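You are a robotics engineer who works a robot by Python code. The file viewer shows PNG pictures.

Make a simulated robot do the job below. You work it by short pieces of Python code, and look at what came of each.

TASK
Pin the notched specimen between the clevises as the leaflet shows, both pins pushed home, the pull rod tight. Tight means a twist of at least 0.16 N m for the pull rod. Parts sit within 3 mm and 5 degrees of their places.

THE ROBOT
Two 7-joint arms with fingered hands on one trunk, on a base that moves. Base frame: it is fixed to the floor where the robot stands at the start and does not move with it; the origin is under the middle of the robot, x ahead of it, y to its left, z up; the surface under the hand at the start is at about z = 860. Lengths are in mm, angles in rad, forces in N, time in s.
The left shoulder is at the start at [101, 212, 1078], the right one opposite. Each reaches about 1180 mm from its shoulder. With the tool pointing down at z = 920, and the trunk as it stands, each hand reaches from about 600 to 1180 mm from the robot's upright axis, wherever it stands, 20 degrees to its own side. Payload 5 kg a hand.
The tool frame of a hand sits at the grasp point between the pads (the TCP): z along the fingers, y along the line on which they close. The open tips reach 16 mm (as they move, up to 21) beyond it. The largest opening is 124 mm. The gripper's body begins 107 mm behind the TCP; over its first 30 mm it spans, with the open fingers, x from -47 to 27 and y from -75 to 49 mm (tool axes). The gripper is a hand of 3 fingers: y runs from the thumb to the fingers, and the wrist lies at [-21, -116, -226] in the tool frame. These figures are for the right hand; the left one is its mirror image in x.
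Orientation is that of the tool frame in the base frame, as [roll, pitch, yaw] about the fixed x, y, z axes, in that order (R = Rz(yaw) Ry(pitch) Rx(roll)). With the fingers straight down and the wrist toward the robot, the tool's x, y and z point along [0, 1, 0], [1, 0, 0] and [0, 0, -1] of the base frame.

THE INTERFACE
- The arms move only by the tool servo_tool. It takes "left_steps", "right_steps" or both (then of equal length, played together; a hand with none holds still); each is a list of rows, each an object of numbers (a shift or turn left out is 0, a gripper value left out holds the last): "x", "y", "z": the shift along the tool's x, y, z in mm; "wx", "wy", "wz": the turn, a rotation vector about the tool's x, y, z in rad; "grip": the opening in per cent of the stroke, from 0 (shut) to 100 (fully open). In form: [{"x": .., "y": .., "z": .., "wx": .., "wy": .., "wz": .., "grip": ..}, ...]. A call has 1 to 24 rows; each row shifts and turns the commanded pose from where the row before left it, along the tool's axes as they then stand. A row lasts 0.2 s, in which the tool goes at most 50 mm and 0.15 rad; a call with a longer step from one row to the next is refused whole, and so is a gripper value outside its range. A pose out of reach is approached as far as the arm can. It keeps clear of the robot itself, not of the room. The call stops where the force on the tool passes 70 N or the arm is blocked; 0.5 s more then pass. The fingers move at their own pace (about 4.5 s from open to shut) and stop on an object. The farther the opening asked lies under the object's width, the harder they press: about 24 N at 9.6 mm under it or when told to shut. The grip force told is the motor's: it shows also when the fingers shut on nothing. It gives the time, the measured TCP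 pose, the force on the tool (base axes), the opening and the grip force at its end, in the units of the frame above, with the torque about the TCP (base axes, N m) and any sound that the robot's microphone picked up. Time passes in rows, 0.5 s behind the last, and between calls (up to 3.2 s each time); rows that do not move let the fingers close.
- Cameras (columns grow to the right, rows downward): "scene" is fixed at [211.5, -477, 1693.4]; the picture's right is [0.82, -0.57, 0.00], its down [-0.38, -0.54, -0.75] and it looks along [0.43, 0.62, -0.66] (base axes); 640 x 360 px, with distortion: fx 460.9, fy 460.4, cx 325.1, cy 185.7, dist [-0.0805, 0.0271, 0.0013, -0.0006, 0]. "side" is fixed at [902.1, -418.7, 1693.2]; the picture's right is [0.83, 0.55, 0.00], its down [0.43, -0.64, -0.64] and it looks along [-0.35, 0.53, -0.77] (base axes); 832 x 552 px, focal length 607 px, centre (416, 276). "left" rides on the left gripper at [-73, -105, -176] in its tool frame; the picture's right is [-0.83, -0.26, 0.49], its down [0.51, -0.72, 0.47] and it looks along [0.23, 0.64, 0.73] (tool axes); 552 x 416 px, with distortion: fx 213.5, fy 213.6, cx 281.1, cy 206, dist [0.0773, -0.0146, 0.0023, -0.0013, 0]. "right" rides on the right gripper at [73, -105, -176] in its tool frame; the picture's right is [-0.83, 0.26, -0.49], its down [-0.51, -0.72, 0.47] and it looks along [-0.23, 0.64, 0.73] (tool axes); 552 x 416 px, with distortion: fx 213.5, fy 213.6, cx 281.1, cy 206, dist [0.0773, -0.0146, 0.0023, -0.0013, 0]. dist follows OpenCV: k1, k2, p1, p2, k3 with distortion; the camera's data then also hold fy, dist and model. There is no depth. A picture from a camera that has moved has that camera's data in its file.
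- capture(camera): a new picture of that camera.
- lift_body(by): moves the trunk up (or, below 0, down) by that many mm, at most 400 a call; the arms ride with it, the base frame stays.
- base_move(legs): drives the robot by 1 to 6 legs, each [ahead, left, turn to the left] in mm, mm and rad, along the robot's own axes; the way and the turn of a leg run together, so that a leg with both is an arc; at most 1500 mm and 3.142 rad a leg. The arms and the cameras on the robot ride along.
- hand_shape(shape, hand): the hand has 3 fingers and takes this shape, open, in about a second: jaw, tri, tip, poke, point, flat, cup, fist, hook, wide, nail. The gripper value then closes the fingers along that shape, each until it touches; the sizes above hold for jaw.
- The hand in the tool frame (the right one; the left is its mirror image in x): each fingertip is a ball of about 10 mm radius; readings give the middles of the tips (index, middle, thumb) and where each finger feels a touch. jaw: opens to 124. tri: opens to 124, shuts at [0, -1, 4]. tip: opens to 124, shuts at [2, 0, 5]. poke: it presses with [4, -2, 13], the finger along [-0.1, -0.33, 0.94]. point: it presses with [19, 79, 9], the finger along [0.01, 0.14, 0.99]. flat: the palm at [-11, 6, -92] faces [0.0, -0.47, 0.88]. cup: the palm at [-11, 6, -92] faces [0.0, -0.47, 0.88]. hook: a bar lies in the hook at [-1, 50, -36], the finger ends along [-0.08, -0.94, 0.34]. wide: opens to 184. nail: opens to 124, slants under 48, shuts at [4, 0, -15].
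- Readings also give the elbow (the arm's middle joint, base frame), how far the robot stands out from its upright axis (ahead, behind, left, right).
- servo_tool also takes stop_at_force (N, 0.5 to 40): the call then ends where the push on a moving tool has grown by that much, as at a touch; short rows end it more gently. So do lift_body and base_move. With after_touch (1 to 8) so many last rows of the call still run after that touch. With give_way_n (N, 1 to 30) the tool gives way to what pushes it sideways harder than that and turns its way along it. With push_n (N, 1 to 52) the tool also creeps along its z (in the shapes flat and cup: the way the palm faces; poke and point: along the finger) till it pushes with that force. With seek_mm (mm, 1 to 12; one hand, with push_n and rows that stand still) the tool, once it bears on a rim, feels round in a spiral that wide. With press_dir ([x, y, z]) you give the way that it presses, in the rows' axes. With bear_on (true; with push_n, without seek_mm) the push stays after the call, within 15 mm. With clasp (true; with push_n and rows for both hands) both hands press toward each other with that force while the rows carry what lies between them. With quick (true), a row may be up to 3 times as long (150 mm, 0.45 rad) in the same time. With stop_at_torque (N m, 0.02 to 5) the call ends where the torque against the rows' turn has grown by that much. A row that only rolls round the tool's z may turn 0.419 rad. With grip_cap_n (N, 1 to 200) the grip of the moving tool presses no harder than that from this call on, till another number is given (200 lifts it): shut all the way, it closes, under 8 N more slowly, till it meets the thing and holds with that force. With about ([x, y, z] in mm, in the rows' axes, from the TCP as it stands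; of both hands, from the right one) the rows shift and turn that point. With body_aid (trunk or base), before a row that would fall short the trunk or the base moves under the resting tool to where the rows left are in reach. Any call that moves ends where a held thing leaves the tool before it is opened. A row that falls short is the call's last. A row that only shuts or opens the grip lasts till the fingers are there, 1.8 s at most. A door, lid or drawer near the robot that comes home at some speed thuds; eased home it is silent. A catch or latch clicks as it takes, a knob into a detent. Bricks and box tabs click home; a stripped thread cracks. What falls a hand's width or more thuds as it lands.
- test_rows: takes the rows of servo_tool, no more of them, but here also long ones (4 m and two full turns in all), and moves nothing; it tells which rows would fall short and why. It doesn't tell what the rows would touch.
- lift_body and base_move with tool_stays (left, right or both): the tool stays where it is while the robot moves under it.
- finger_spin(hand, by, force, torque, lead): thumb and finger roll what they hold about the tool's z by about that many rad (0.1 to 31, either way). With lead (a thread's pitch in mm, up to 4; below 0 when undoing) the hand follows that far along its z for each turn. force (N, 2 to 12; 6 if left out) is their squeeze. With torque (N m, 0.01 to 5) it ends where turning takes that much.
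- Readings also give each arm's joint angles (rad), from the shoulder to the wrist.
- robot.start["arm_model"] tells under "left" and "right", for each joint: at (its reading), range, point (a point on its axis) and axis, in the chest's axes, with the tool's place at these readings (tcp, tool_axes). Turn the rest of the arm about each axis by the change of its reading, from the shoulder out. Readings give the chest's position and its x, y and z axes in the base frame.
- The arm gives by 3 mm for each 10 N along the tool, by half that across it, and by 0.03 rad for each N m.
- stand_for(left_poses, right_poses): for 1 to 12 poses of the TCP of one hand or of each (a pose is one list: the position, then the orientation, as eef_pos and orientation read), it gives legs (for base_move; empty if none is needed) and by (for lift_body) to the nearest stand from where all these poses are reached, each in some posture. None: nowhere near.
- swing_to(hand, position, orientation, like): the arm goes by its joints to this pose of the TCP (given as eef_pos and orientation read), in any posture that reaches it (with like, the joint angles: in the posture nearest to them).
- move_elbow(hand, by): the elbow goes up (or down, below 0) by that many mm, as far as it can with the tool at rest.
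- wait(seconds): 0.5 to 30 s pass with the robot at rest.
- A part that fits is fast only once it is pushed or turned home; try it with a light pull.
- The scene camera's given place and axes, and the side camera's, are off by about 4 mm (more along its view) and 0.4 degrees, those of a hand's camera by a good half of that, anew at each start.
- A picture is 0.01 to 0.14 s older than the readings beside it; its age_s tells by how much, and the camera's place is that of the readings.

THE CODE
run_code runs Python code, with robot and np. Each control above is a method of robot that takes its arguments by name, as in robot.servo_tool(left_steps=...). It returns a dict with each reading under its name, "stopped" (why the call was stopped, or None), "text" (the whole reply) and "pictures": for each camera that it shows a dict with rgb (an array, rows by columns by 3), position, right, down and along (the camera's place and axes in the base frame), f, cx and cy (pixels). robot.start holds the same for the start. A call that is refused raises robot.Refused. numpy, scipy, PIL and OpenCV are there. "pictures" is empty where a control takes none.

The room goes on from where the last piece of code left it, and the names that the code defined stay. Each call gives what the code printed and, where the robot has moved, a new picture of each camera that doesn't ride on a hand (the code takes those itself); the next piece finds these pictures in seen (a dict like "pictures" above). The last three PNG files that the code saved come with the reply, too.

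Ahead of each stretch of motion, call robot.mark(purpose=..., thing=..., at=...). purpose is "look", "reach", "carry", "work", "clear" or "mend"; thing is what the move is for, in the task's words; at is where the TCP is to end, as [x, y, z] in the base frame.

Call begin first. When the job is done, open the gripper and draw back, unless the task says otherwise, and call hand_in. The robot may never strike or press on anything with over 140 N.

Request:
begin()

```text
The code runs in /workdir/runs/start0.
clock: 0.0
left_eef_pos: [590.9, 350.0, 1198.3]
left_orientation: [3.142, 0.0, 1.571]
left_wrist_force: [0.8, -0.1, 0.0]
left_torque: [0.0, 0.0, 0.0]
left_opening: 123.7
left_finger_force: 0.1
left_shape: jaw
left_fingertips: [[-8.8, 70.9, 3.2], [16.3, 71.1, 5.1], [-0.4, -71.8, 2.3]]
left_joint angles: [2.131, 1.098, -0.562, 2.066, 1.445, -2.011, 0.78]
left_elbow: [339.4, 630.3, 1089.3]
right_eef_pos: [651.5, -296.5, 1159.3]
right_orientation: [3.14, -0.001, 1.572]
right_wrist_force: [-0.1, 1.0, -1.0]
right_torque: [0.01, -0.01, 0.0]
right_opening: 123.4
right_finger_force: 0.1
right_shape: jaw
right_fingertips: [[9.2, 71.0, 3.9], [-15.9, 71.5, 3.9], [0.0, -72.2, 2.2]]
right_joint angles: [2.066, 0.956, -0.611, 2.042, -1.852, 1.986, -2.328]
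right_elbow: [392.9, -593.4, 1063.7]
trunk travel left (down, up): [-266.0, 297.0]
robot x, y, heading: [4.1, -0.5, -0.003]
stands out: [748.0, 298.0, 724.0, 688.0]
chest position: [84.8, 0.0, 1089.5]
chest axes: [[0.8031, 0.0, -0.5958], [0.0, 1.0, 0.0], [0.5958, 0.0, 0.8031]]
at 0 s; pictures: scene, side
```

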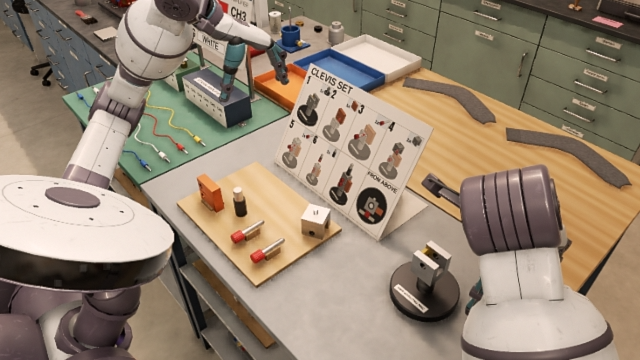

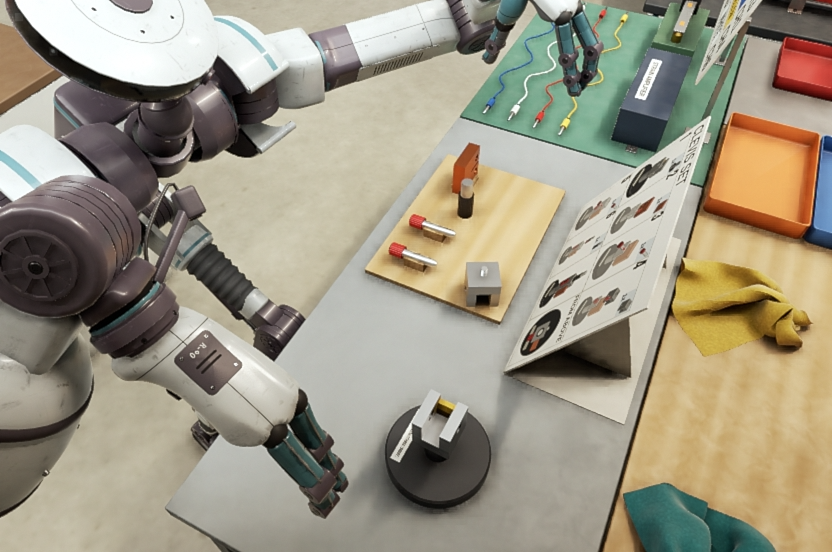

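```python
from PIL import Image
import cv2
print(robot.start.keys())
print(robot.start['arm_model'])
P={}
for c in ['scene','side','left','right']:
    r=robot.capture(camera=c)
    P[c]=r['pictures'][c]
    print(c,{k:v for k,v in P[c].items() if k!='rgb'})
    Image.fromarray(P[c]['rgb']).save(f'{c}0.png')
def crop(p,box,s,name):
    im=Image.fromarray(p['rgb'] if isinstance(p,dict) else p).crop(box)
    im=im.resize((int(im.width*s),int(im.height*s)),Image.LANCZOS); im.save(name)
crop(P['scene'],(260,50,450,250),5,'a.png')
```

```text
dict_keys(['stopped', 'text', 'clock', 'left_eef_pos', 'left_orientation', 'left_wrist_force', 'left_torque', 'left_opening', 'left_finger_force', 'left_shape', 'left_fingertips', 'left_joint angles', 'left_elbow', 'right_eef_pos', 'right_orientation', 'right_wrist_force', 'right_torque', 'right_opening', 'right_finger_force', 'right_shape', 'right_fingertips', 'right_joint angles', 'right_elbow', 'trunk travel left (down, up)', 'robot x, y, heading', 'stands out', 'chest position', 'chest axes', 'pictures', 'arm_model'])
{'left': {'at': [2.13175, 1.09729, -0.56269, 2.0656, 1.44478, -2.0101, 0.78051], 'range': [[-1.15192, 2.96706], [-0.40143, 2.56563], [-2.56563, 2.56563], [0.03491, 2.51327], [-2.86234, 2.86234], [-2.00713, 2.00713], [-3.00197, 3.00197]], 'point': [[20.0, 127.9, 0.0], [20.0, 211.7, 0.0], [75.4, 339.5, 34.8], [203.0, 628.8, 150.8], [182.5, 562.8, 279.2], [114.7, 371.6, 500.6], [167.5, 371.6, 485.1]], 'axis': [[0.0, -1.0, 0.0], [-0.532, 0.0, 0.8467], [-0.3861, -0.89, -0.2426], [0.9212, -0.3857, -0.0511], [0.2256, 0.6367, -0.7374], [-0.1987, -0.7109, -0.6747], [-0.9591, -0.0004, 0.2829]], 'slides': [False, False, False, False, False, False, False], 'tcp': [342.1, 350.3, 388.5], 'tool_axes': [[-0.0005, 1.0, -0.0004], [0.8032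, 0.0006, 0.5957], [0.5957, 0.0, -0.8032]]}, 'right': {'at': [2.06664, 0.95679, -0.60999, 2.04204, -1.85145, 1.98671, -2.32757], 'range': [[-1.15192, 2.96706], [-0.40143, 2.56563], [-2.56563, 2.56563], [0.03491, 2.51327], [-2.86234, 2.86234], [-2.00713, 2.00713], [-3.00197, 3.00197]], 'point': [[20.0, -128.0, 0.0], [20.0, -211.7, 0.0], [92.7, -329.0, 39.3], [263.2, -590.9, 165.0], [250.1, -517.7, 290.4], [186.8, -317.9, 505.5], [239.6, -317.9, 490.0]], 'axis': [[0.0, -1.0, 0.0], [0.4757, 0.0, -0.8796], [0.5068, -0.8173, 0.2741], [-0.8618, -0.4723, 0.1852], [-0.2106, 0.6652, 0.7164], [-0.2048, 0.6865, -0.6977], [0.9595, -0.0002, -0.2819]], 'slides': [False, False, False, False, False, False, False], 'tcp': [414.3, -296.6, 393.6], 'tool_axes': [[0.0001, 1.0, -0.0001], [0.8025, 0.0, 0.5966], [0.5966, -0.0002, -0.8025]]}}
scene {'position': array([ 211.5, -477. , 1693.4]), 'right': array([ 0.8218, -0.5698,  0.    ]), 'down': array([-0.3761, -0.5425, -0.7511]), 'along': array([ 0.428 ,  0.6173, -0.6602]), 'f': 460.9, 'cx': 325.1, 'cy': 185.7, 'fy': 460.4, 'dist': array([-0.0805,  0.0271,  0.0013, -0.0006,  0.    ]), 'model': 'radial', 'age_s': 0.034}
side {'position': array([ 902.1, -418.7, 1693.2]), 'right': array([0.8327, 0.5538, 0.    ]), 'down': array([ 0.4253, -0.6396, -0.6404]), 'along': array([-0.3546,  0.5332, -0.7681]), 'f': 607.1, 'cx': 416.0, 'cy': 276.0, 'age_s': 0.043}
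left {'position': array([ 485.6,  276.9, 1374.6]), 'right': array([-0.2625, -0.8298, -0.4925]), 'down': array([-0.7216,  0.5076, -0.4707]), 'along': array([ 0.6406,  0.2318, -0.732 ]), 'f': 213.5, 'cx': 281.1, 'cy': 206.0, 'fy': 213.6, 'dist': array([ 0.0773, -0.0146,  0.0023, -0.0013,  0.    ]), 'model': 'radial', 'age_s': 0.033}
right {'position': array([ 547.9, -223.3, 1335.5]), 'right': array([ 0.2617, -0.829 ,  0.4941]), 'down': array([-0.7202, -0.5086, -0.4719]), 'along': array([ 0.6426, -0.2324, -0.7301]), 'f': 213.5, 'cx': 281.1, 'cy': 206.0, 'fy': 213.6, 'dist': array([ 0.0773, -0.0146,  0.0023, -0.0013,  0.    ]), 'model': 'radial', 'age_s': 0.028}
at 0 s; pictures: left0.png, right0.png, a.png
```

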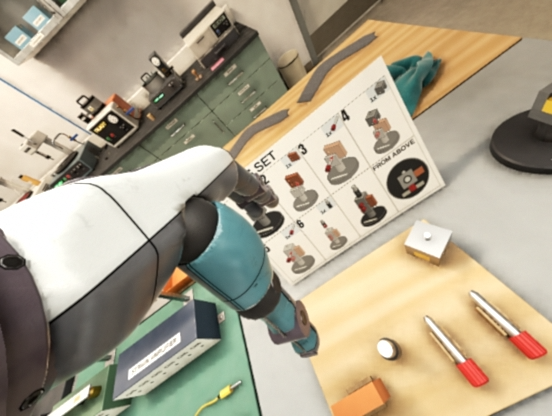

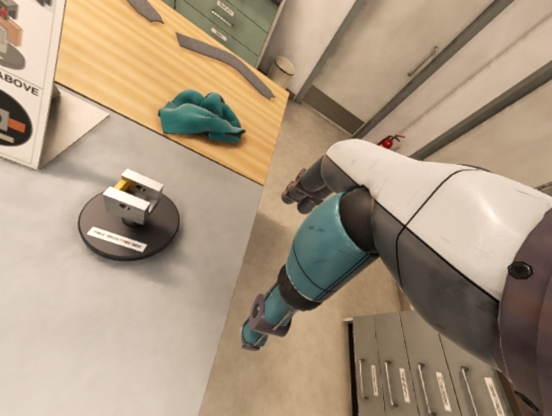

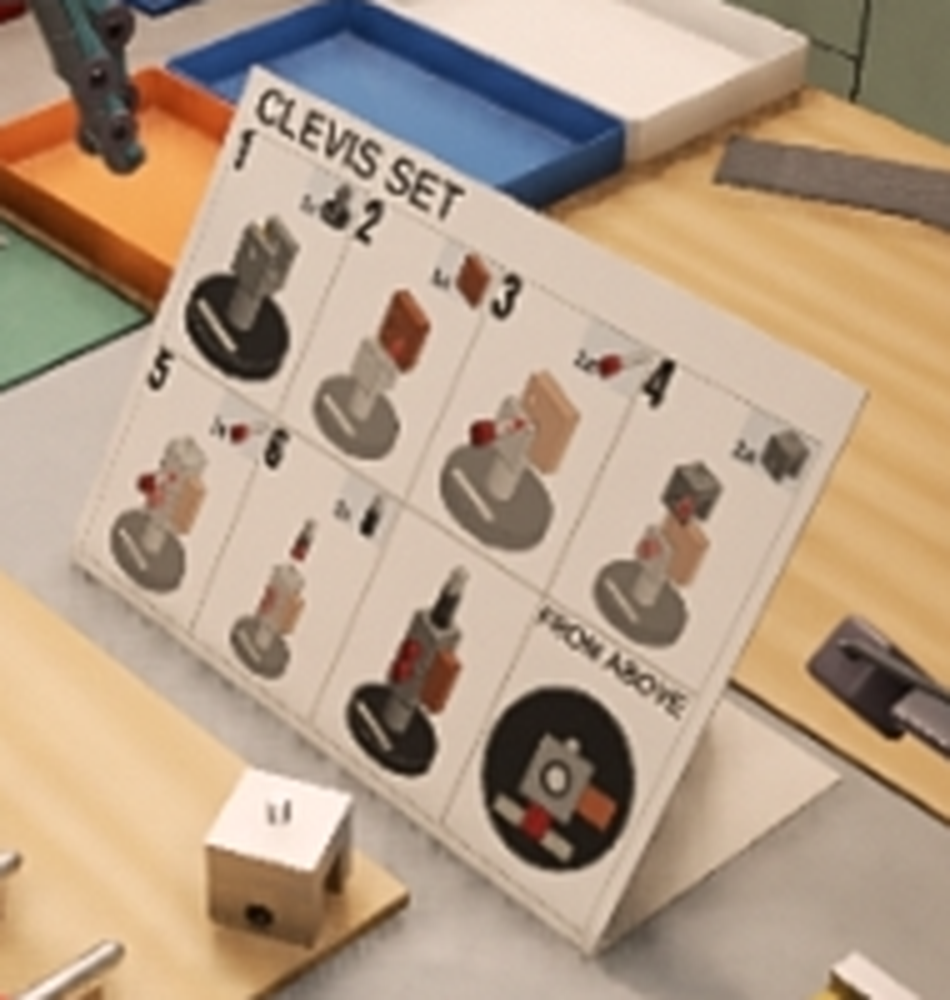

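```python
def cap(c,n=6):
    ps=[robot.capture(camera=c)['pictures'][c] for i in range(n)]
    p=dict(ps[-1]); p['rgb']=np.mean([q['rgb'].astype(float) for q in ps],0).round().astype(np.uint8)
    return p
for c in P: P[c]=cap(c,8)
crop(P['side'],(360,130,580,330),5,'a.png')
crop(P['side'],(370,370,510,520),7,'b.png')
crop(P['scene'],(170,150,350,300),6,'c.png')
print(robot.capture(camera='side')['text'])
```

```text
taken
at 0 s; pictures: a.png, b.png, c.png
```

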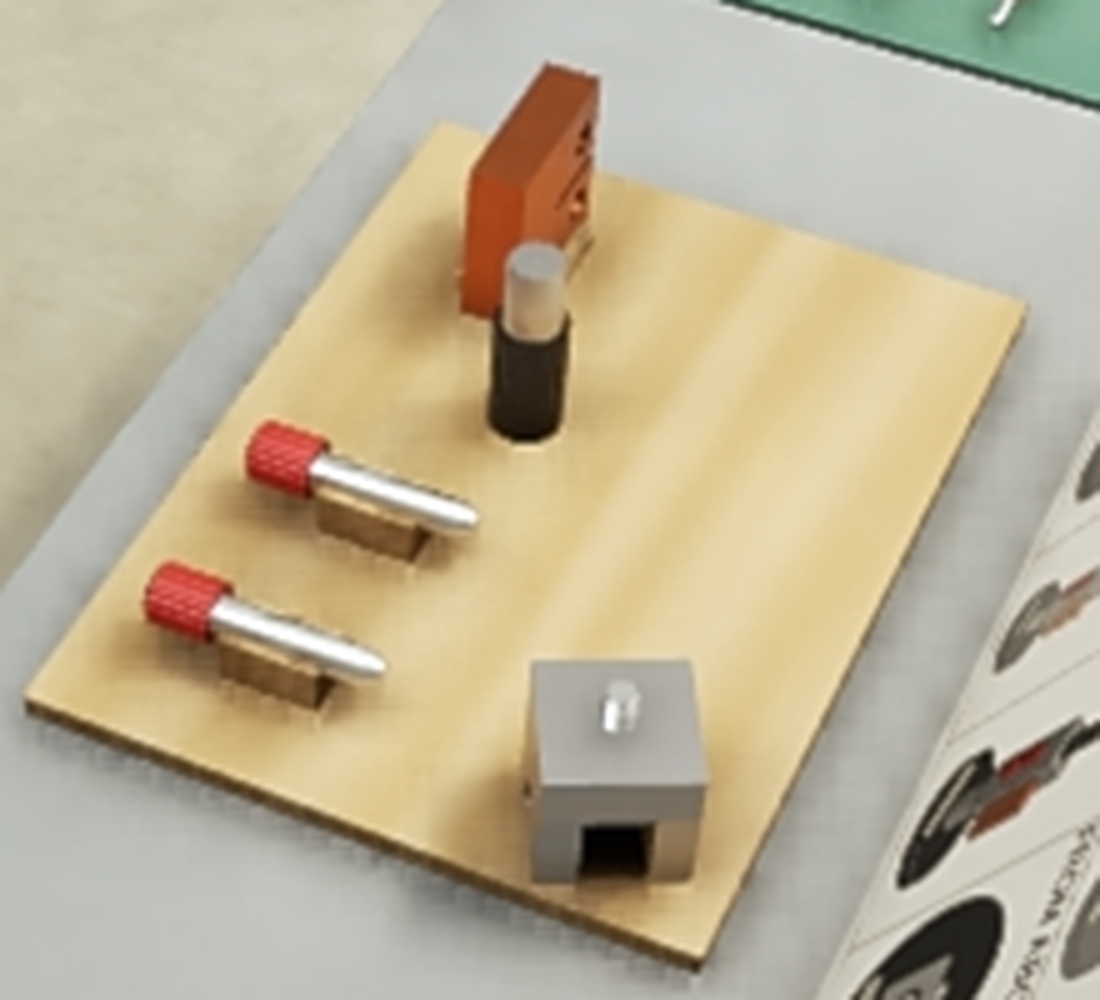

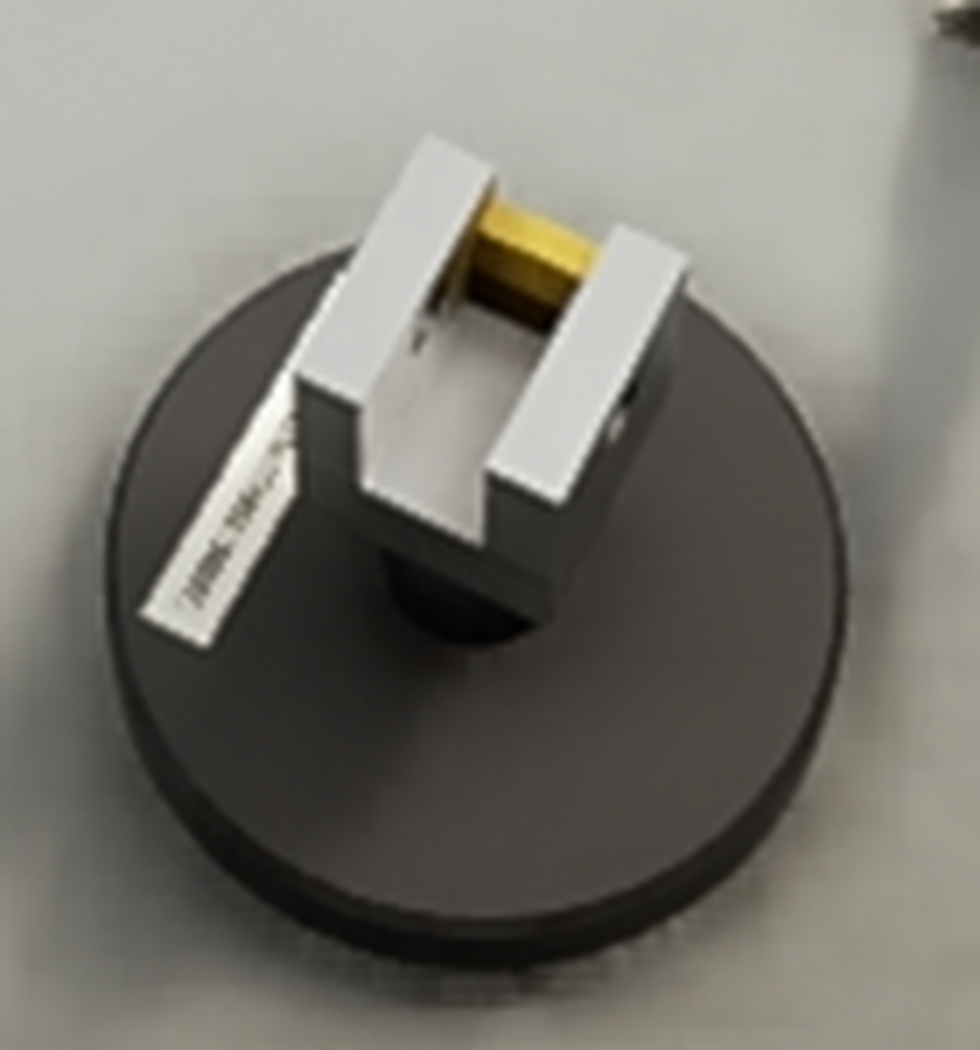

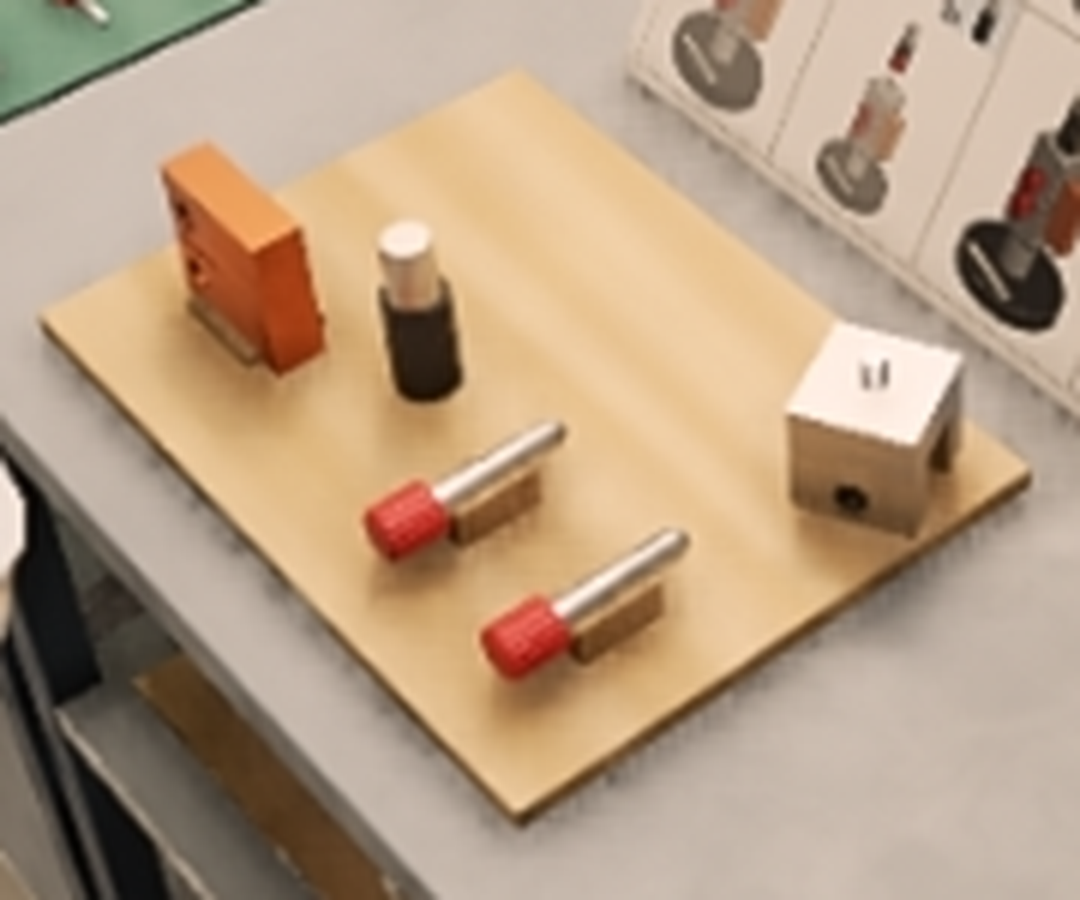

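```python
crop(P['scene'],(380,230,470,330),10,'a.png')
crop(P['right'],(70,160,190,270),9,'b.png')
crop(P['left'],(300,200,552,416),4.5,'c.png')
```

```text
at 0 s; pictures: a.png, b.png, c.png
```

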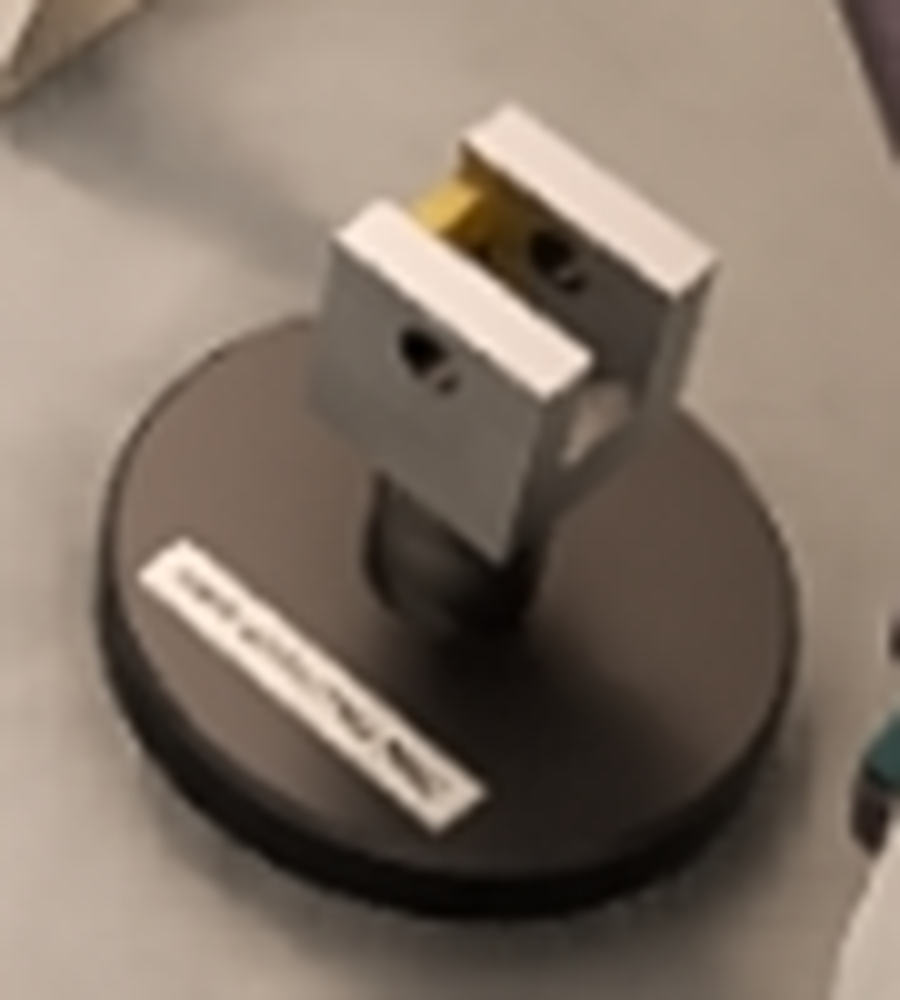

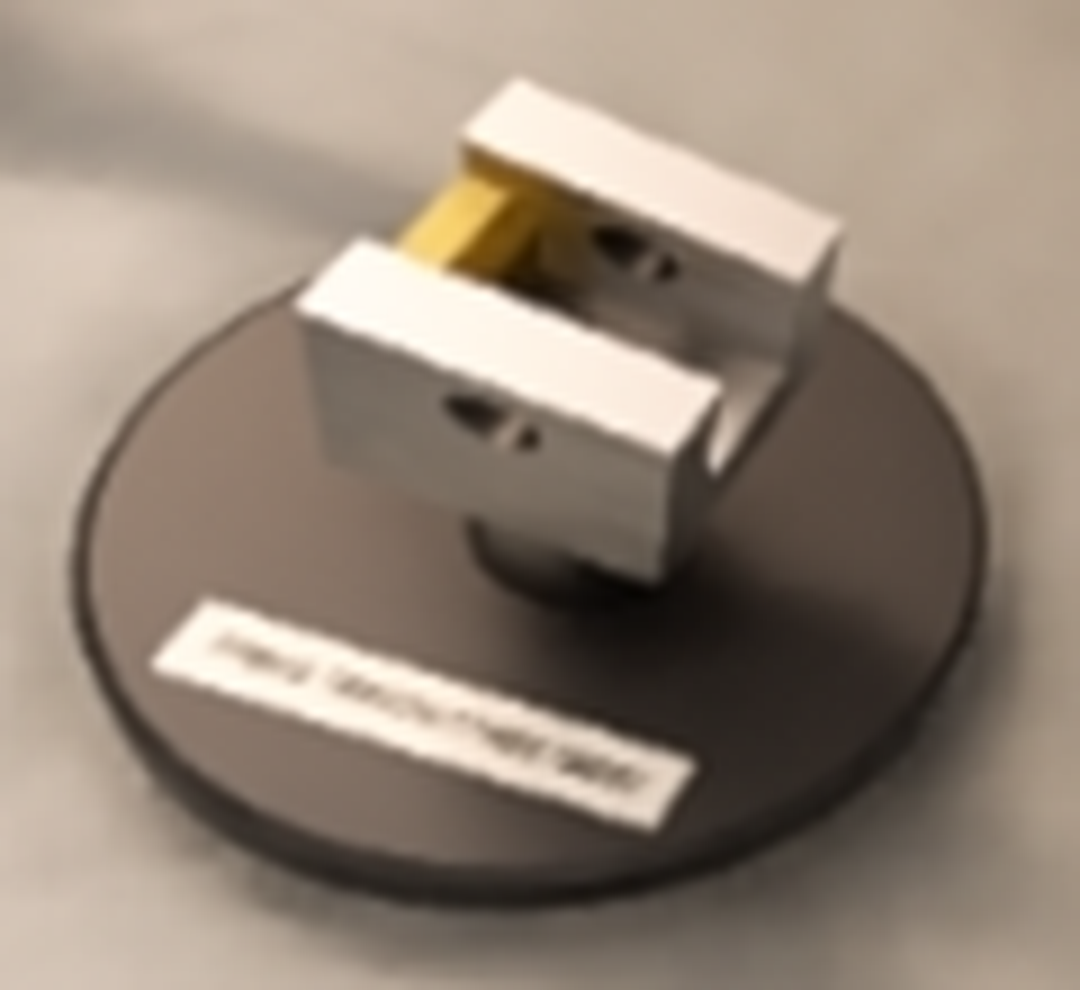

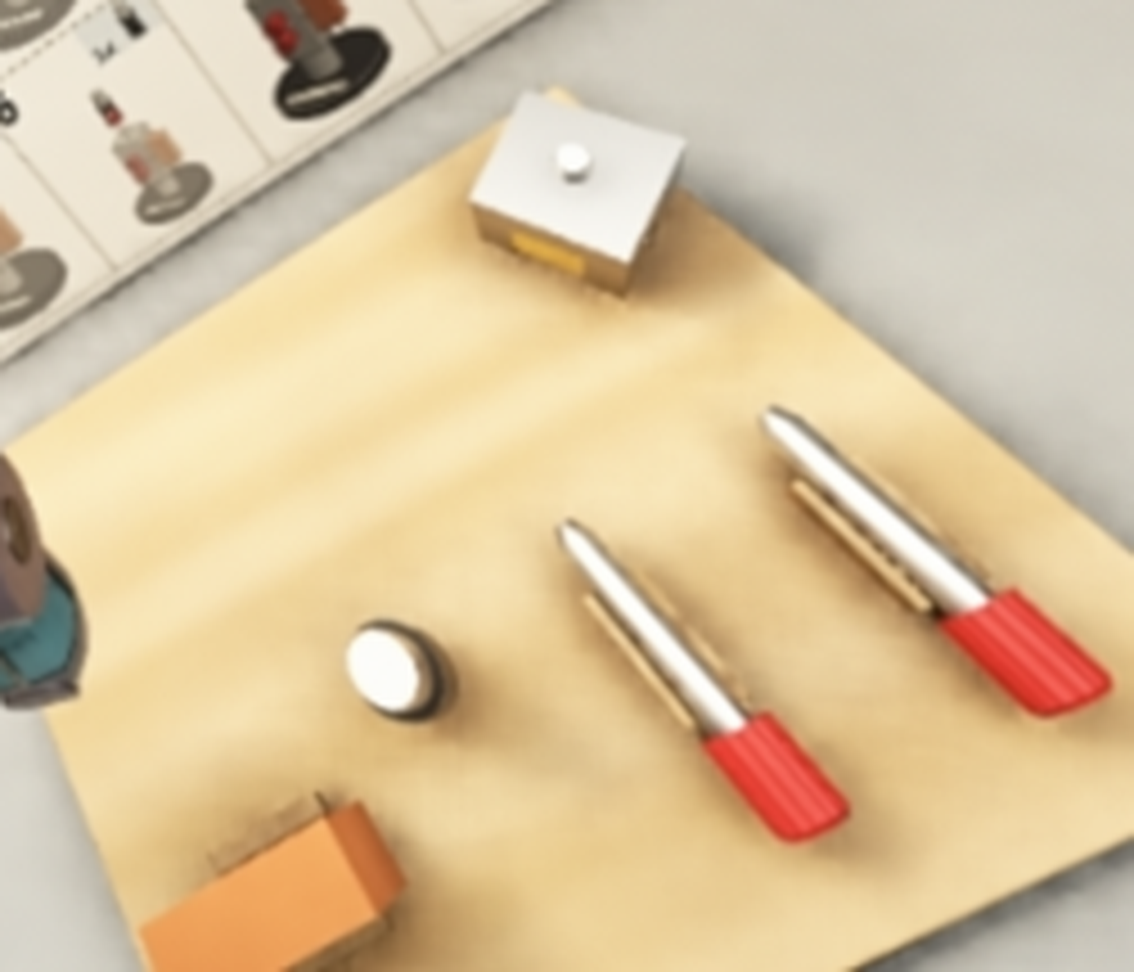

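```python
def Kd(p):
    K=np.array([[p['f'],0,p['cx']],[0,p.get('fy',p['f']),p['cy']],[0,0,1.]])
    return K,np.array(p.get('dist',np.zeros(5)),float)
def Rc(p): return np.array([p['right'],p['down'],p['along']],float)
def ray(p,uv):
    K,d=Kd(p)
    n=cv2.undistortPointsIter(np.array([[uv]],float),K,d,None,None,(3,50,1e-9))[0,0]
    v=Rc(p).T@np.array([n[0],n[1],1.]); return np.array(p['position'],float),v/np.linalg.norm(v)
def onz(p,uv,z):
    o,v=ray(p,uv); return o+v*(z-o[2])/v[2]
def proj(p,X):
    K,d=Kd(p); X=np.atleast_2d(np.array(X,float))
    Xc=(X-p['position'])@Rc(p).T
    return cv2.projectPoints(Xc,np.zeros(3),np.zeros(3),K,d)[0][:,0,:]
def tri(obs):
    A=np.zeros((3,3));b=np.zeros(3)
    for p,uv in obs:
        o,v=ray(p,uv);M=np.eye(3)-np.outer(v,v);A+=M;b+=M@o
    X=np.linalg.solve(A,b)
    return X,[np.round(proj(p,X)[0]-uv,1) for p,uv in obs]
def uc(box,s,xy): return np.array([box[0]+xy[0]/s-0.5,box[1]+xy[1]/s-0.5])
np.set_printoptions(precision=3,suppress=True)
src=np.float32([uc((260,50),5,q) for q in [(253,67),(868,388),(597,950),(72,560)]])
H=cv2.getPerspectiveTransform(src,np.float32([(0,0),(1400,0),(1400,1000),(0,1000)]))
Image.fromarray(cv2.warpPerspective(P['scene']['rgb'],H,(1400,1000),flags=cv2.INTER_LANCZOS4)).save('a.png')
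crop(P['left'],(230,50,450,290),5,'b.png')
crop(P['side'],(495,110,720,380),4,'c.png')
```

```text
at 0 s; pictures: a.png, b.png, c.png
```

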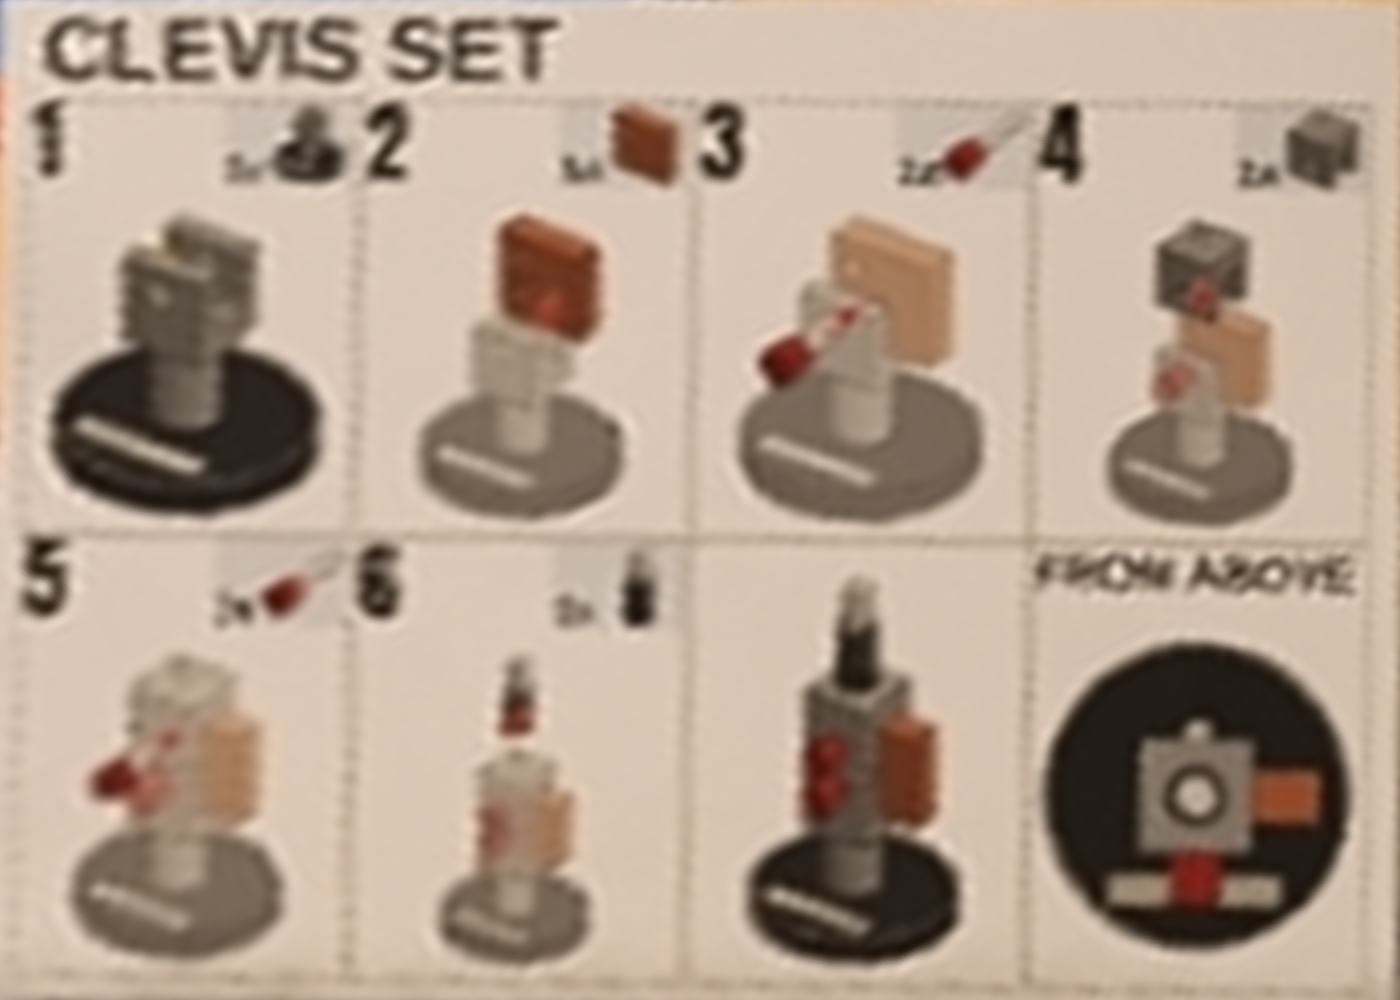

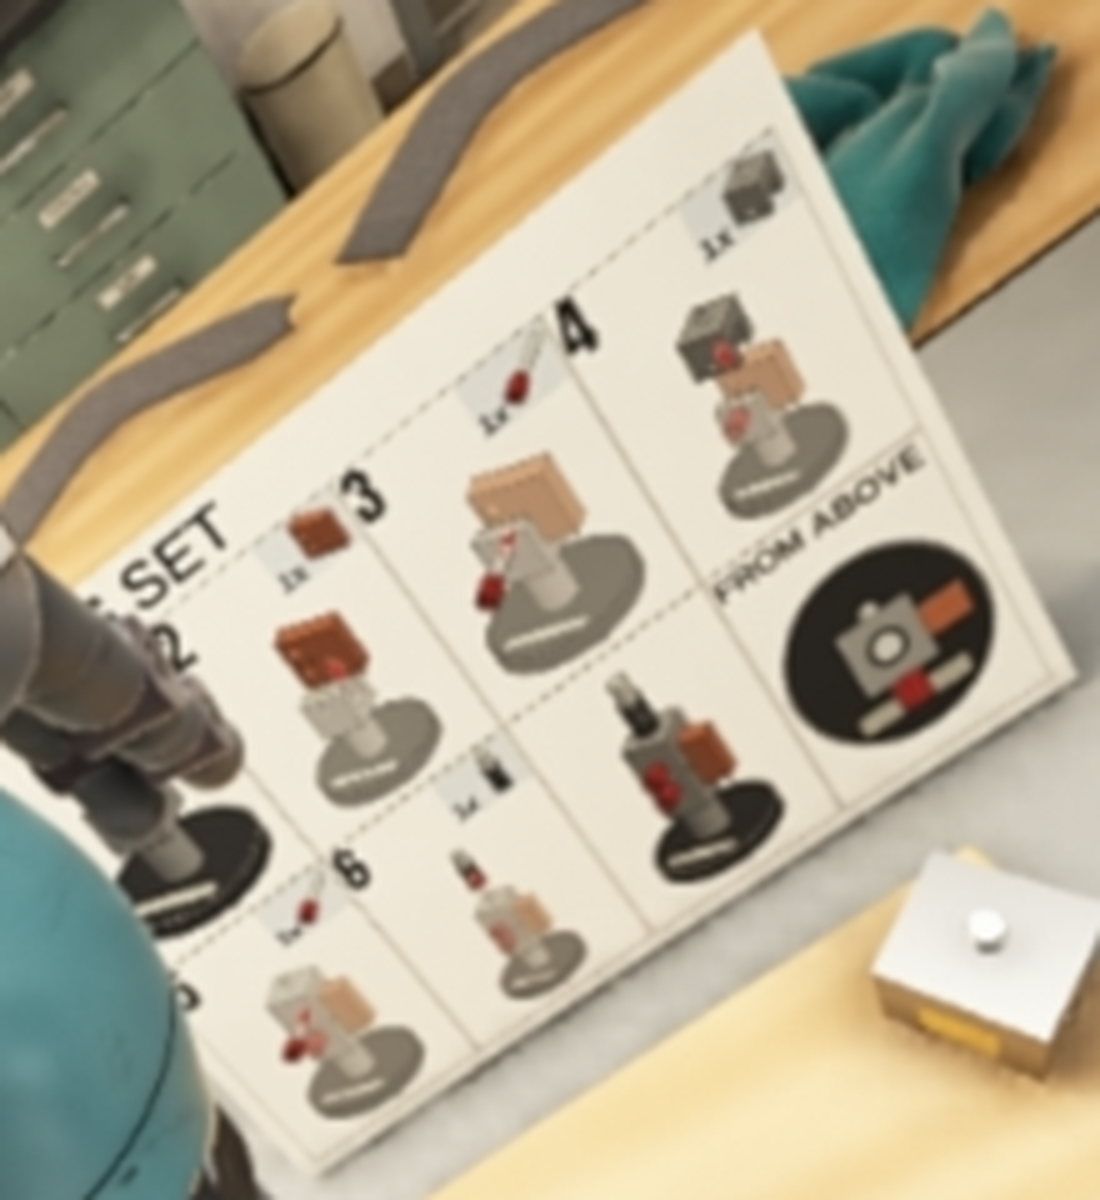

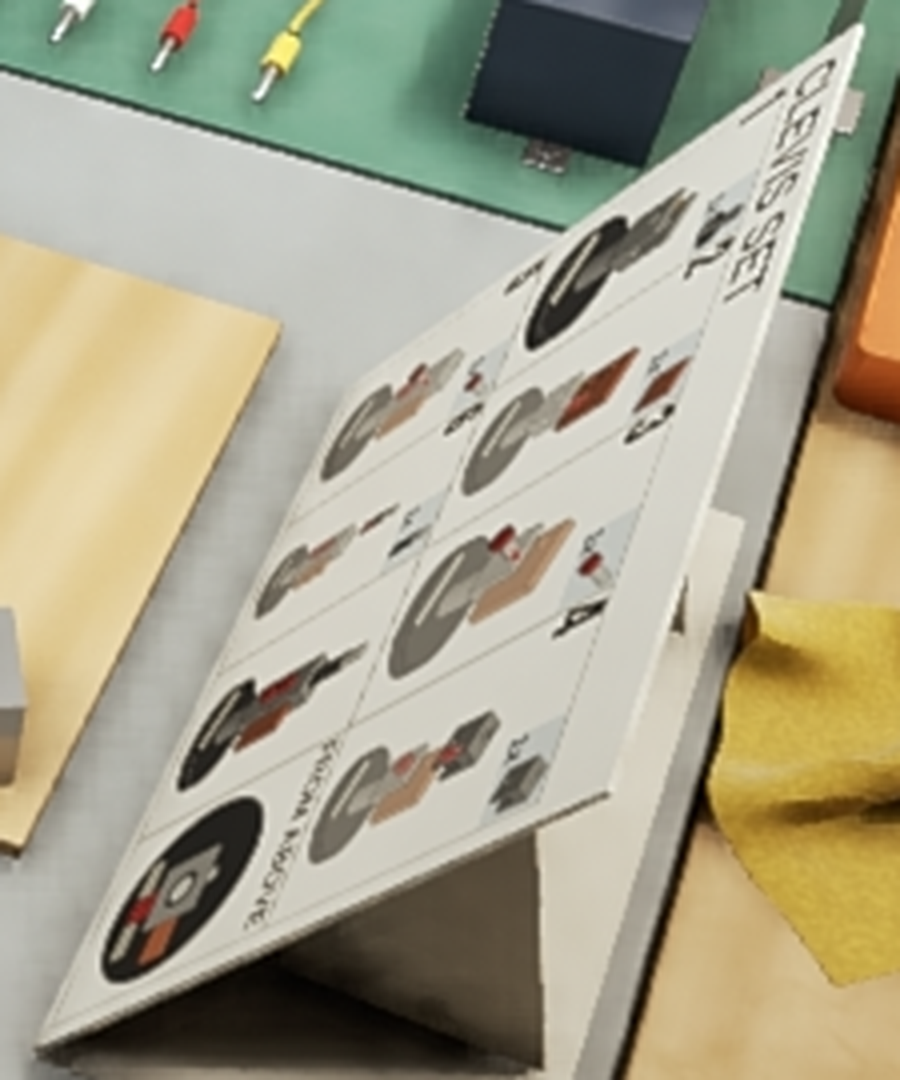

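```python
S,C,L,Rr=P['side'],P['scene'],P['left'],P['right']
sb=lambda q:uc((370,370),7,q); cb=lambda q:uc((380,230),10,q); rb=lambda q:uc((70,160),9,q)
sa=lambda q:uc((360,130),5,q); ca=lambda q:uc((170,150),6,q); la=lambda q:uc((300,200),4.5,q)
OBS={}
for n,s,c,r in [('no+',(432,135),(335,238),(297,305)),('no-',(298,372),(545,400),(668,457)),('ni+',(497,168),(383,202),(358,240)),('ni-',(360,403),(595,358),(722,385)),
 ('fi+',(622,224),(463,140),(463,135)),('fi-',(487,470),(675,297),(800,283)),('fo+',(688,256),(510,103),(520,78)),('fo-',(560,503),(718,260),(843,222)),
 ('lab1',(140,612),(440,833),(655,832)),('lab2',(207,648),(487,795),(698,767))]:
    OBS[n]=[('side',sb(s)),('scene',cb(c)),('right',rb(r))]
OBS['lab3']=[('scene',cb((138,575))),('right',rb((152,665)))]
OBS['lab4']=[('scene',cb((185,540))),('right',rb((207,602)))]
OBS['holeN']=[('scene',cb((430,360))),('right',rb((492,423)))]
OBS['holeF']=[('scene',cb((557,260))),('right',rb((635,255)))]
OBS['floorN']=[('side',sb((362,485))),('scene',cb((565,468))),('right',rb((714,478)))]
OBS['floorF']=[('side',sb((482,545))),('scene',cb((635,410))),('right',rb((787,370)))]
for n,s,c,l in [('u1',(532,661),(786,411),(628,260)),('u2',(692,660),(838,322),(472,202)),('u3',(708,784),(963,352),(523,95)),('u4',(540,785),(912,444),(686,140)),
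  ('stud',(623,692),(877,362),(573,158)),('rodtop',(537,262),(405,240),(380,668)),('tipA',(480,520),(565,428),(565,522)),('tipB',(385,668),(688,538),(767,410))]:
    OBS[n]=[('side',sa(s)),('scene',ca(c)),('left',la(l))]
OBS['s1']=[('side',sa((470,175))),('scene',ca((255,252))),('left',la((383,912)))]
OBS['s2']=[('side',sa((525,187))),('scene',ca((302,228))),('left',la((325,820)))]
OBS['s3']=[('side',sa((601,76))),('scene',ca((208,143))),('left',la((140,930)))]
OBS['s4']=[('side',sa((549,63))),('scene',ca((162,164)))]
OBS['s1b']=[('side',sa((462,310))),('scene',ca((279,375))),('left',la((405,885)))]
OBS['b1']=[('side',sa((25,698))),('scene',ca((520,812)))]
OBS['b2']=[('side',sa((698,958))),('scene',ca((1031,470))),('left',la((557,87)))]
OBS['b3']=[('side',sa((1027,302))),('scene',ca((518,68)))]
OBS['b4']=[('side',sa((443,121))),('scene',ca((40,316)))]
for n,o in OBS.items():
    X,e=tri([(P[c],uv) for c,uv in o]); print(n,X.round(1),e)
```

```text
no+ [699.4 -78.8 984.9] [array([-0.4,  1.5]), array([-1.3, -1.6]), array([1.7, 1. ])]
no- [ 704.9 -132.5  983.5] [array([-0.6,  1.7]), array([-1.6, -1.4]), array([1.5, 0.4])]
ni+ [713.3 -77.8 985.5] [array([-0.3,  1.2]), array([-1.3, -1.6]), array([1.9, 1.1])]
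ni- [ 718.6 -132.2  986.8] [array([-0.3,  1.5]), array([-1.5, -1.5]), array([1.5, 0.9])]
fi+ [738.7 -75.  985.3] [array([-0.4,  1.4]), array([-1.2, -1.6]), array([1.4, 1.1])]
fi- [ 743.9 -129.5  985.1] [array([-0.2,  1.4]), array([-1.5, -1.5]), array([1.5, 0.9])]
fo+ [752.5 -74.5 987.1] [array([-0.3,  1.2]), array([-1.1, -1.5]), array([1.3, 1.1])]
fo- [ 758.2 -127.9  985.7] [array([-0.1,  1.4]), array([-1.3, -1.7]), array([1.2, 1.3])]
lab1 [ 679.2 -151.7  881. ] [array([-0.6,  1.9]), array([-1.5, -1.5]), array([0.9, 0.4])]
lab2 [ 694.2 -150.   879.8] [array([-0.6,  1.9]), array([-1.5, -1.5]), array([0.9, 0.4])]
lab3 [674.9 -64.2 872.1] [array([-1.1, -0.6]), array([2.3, 0.2])]
lab4 [688.9 -63.1 872.8] [array([-1.3, -0.7]), array([2.5, 0.2])]
holeN [ 708.  -102.5  960.1] [array([-1.3, -0.4]), array([2.2, 0. ])]
holeF [752.3 -95.8 953.8] [array([-1.1, -0.1]), array([ 1.7, -0.1])]
floorN [ 718.7 -132.   951.7] [array([-0.6,  1.8]), array([-1.4, -1.5]), array([0.9, 0.5])]
floorF [ 743.5 -128.7  950.3] [array([-0.2,  1.8]), array([-0.9, -1.9]), array([0.5, 1.5])]
u1 [597.8 185.3 922.2] [array([-1.8,  1.2]), array([-0.9, -0.6]), array([-1.8, -1.4])]
u2 [641.9 216.4 921.1] [array([-1.8,  1.2]), array([-1.1, -0.2]), array([-1.8, -1.6])]
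u3 [672.9 172.7 921.3] [array([-1.2,  1.1]), array([-1.2, -0.1]), array([-1.3, -1.4])]
u4 [627.7 140.9 923. ] [array([-1.4,  1. ]), array([-0.7, -0.4]), array([-1.5, -1. ])]
stud [635.3 178.3 935.2] [array([-1.9,  2.1]), array([-1.2, -1. ]), array([-1.5, -1.2])]
rodtop [509.8 335.4 946.5] [array([-1.4,  1. ]), array([-1.1, -0.5]), array([-1.6, -2.6])]
tipA [534.4 256.8 890.8] [array([-2.3,  1.6]), array([-1.3, -0.9]), array([-2.4, -2.4])]
tipB [544.4 176.9 891.2] [array([-2.2,  1.8]), array([-1.4, -1. ]), array([-2.5, -2.2])]
s1 [458.3 370.4 940.2] [array([-2.1,  0.6]), array([-1. , -0.4]), array([-2.8, -4.6])]
s2 [480.6 375.3 939.7] [array([-1.7,  1.2]), array([-1.4, -0.8]), array([-1.9, -3.7])]
s3 [470.9 449.9 939.2] [array([-1.7,  1.2]), array([-1.3, -0.7]), array([-1.5, -4. ])]
s4 [451.4 448.1 938.4] [array([-0.4,  1.2]), array([-0.4, -0.8])]
s1b [457.3 373.6 868. ] [array([-1.7,  0.8]), array([-1.3, -0.5]), array([-2. , -3.9])]
b1 [436.  114.3 866.9] [array([-0.6,  1.3]), array([-0.6, -1. ])]
b2 [690.  146.8 866.6] [array([-1.2,  1.4]), array([-0.9, -0.5]), array([-0.8, -0.7])]
b3 [645.7 504.7 866.5] [array([-0.5,  1.3]), array([-0.4, -0.8])]
b4 [389.3 474.1 863.4] [array([-0.5,  1.5]), array([-0.5, -1.1])]
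at 0 s; pictures: none, as the robot has not moved
```

```python
from scipy.spatial.transform import Rotation as Rot
from scipy.optimize import least_squares
PIC={k:(k,P[k]) for k in P}   # picture name -> (camera, data)
CAMS=['scene','side','left','right']
def corr(p,d):
    q=dict(p); R=Rc(p); u,s,vt=np.linalg.svd(R); R=u@vt
    q['position']=np.array(p['position'])+R.T@d[:3]
    R2=Rot.from_rotvec(d[3:]).as_matrix()@R
    q['right'],q['down'],q['along']=R2
    return q
SIG={'scene':np.array([2.5,2.5,4,.005,.005,.005]),'side':np.array([2.5,2.5,4,.005,.005,.005]),'left':np.array([1.4,1.4,2,.003,.003,.003]),'right':np.array([1.4,1.4,2,.003,.003,.003])}
def bundle():
    names=list(OBS); X0=np.array([tri([(PIC[c][1],uv) for c,uv in OBS[n]])[0] for n in names])
    def f(x):
        D={c:x[6*i:6*i+6]*SIG[c] for i,c in enumerate(CAMS)}; X=x[24:].reshape(-1,3)
        Q={k:corr(p,D[c]) for k,(c,p) in PIC.items()}
        r=[x[:24]]
        for n,Xi in zip(names,X):
            for c,uv in OBS[n]: r.append((proj(Q[c],Xi)[0]-uv)/0.35)
        return np.concatenate(r)
    s=least_squares(f,np.r_[np.zeros(24),X0.ravel()],loss='soft_l1',f_scale=2)
    D={c:s.x[6*i:6*i+6]*SIG[c] for i,c in enumerate(CAMS)}
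    return D,dict(zip(names,s.x[24:].reshape(-1,3))),s
D,XX,s=bundle()
for c in D: print(c,D[c][:3],np.degrees(D[c][3:]))
for n in XX: print(n,XX[n].round(1))
print(np.sqrt(np.mean(s.fun[24:]**2))*.35)
Q={k:corr(p,D[c]) for k,(c,p) in PIC.items()}
print('table edge',onz(Q['side'],(166,508),860),onz(Q['side'],(460,117),860))
print('leaflet',onz(Q['side'],(504,372),860),tri([(Q['side'],(647,309)),(Q['scene'],uc((260,50),5,(868,388)))]),tri([(Q['side'],(710,116)),(Q['scene'],uc((260,50),5,(253,67)))]))
def down(yaw): return [np.pi,0,np.pi/2+np.radians(yaw)]
poses=[[465,405,925]+down(7),[731,-126,1060]+down(5.5),[450,247,891]+down(-83),[460,167,891]+down(-83),[610,-115,970]+down(-84.5),[690,-107,1003]+down(-84.5),[635,178,905]+down(35),[729,-103,1080]+down(5.5),[510,335,920]+down(0),[729,-103,1130]+down(-30)]
print(robot.stand_for(left_poses=poses))
```

```text
scene [-0.935 -0.96   0.975] [-0.16   0.209  0.005]
side [-0.031 -1.441 -2.225] [-0.027  0.27   0.219]
left [-0.23  -0.738  0.616] [-0.141  0.025  0.012]
right [-0.224  1.128  0.71 ] [0.108 0.08  0.031]
no+ [696.2 -78.9 988.3]
no- [ 701.8 -132.   986.5]
ni+ [710.  -77.7 988.6]
ni- [ 715.4 -131.8  989.8]
fi+ [735.4 -74.9 988.4]
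fi- [ 740.7 -129.   987.8]
fo+ [749.2 -74.3 990. ]
fo- [ 754.9 -127.4  988.5]
lab1 [ 676.2 -151.3  885.1]
lab2 [ 691.1 -149.6  883.7]
lab3 [668.6 -66.7 884.1]
lab4 [681.7 -65.8 885.9]
holeN [ 697.4 -106.8  977. ]
holeF [ 735.8 -103.4  978. ]
floorN [ 715.5 -131.6  955.1]
floorF [ 740.3 -128.5  954.1]
u1 [595.3 185.2 927.4]
u2 [638.9 216.1 926.6]
u3 [669.8 173.  926.1]
u4 [625.3 141.3 927.7]
stud [632.5 178.6 940.9]
rodtop [507.7 333.7 952.7]
tipA [531.9 255.9 896.9]
tipB [542.2 176.9 896.6]
s1 [456.  368.  946.2]
s2 [478.4 373.  946.3]
s3 [468.8 446.2 946.7]
s4 [446.7 443.9 945.7]
s1b [455.2 371.5 874.3]
b1 [432.6 112.5 873.3]
b2 [687.1 147.2 872.1]
b3 [639.9 501.9 873.5]
b4 [385. 469. 872.]
0.20805259311380478
table edge [ 459.13  -371.652  860.   ] [330.03 609.36 860.  ]
leaflet [738.031  72.471 860.   ] (array([ 888.015,   87.093, 1123.899]), [array([ 0.3, -0.7]), array([0.2, 0.4])]) (array([ 835.58 ,  504.575, 1124.473]), [array([-0. ,  0.1]), array([-0. , -0.1])])
{'stopped': None, 'text': 'legs: [[-75.0, 0.0, 0.0]]\nby: 0.0', 'legs': [[-75.0, 0.0, 0.0]], 'by': 0.0, 'pictures': {}}
at 0 s; pictures: scene, side
```

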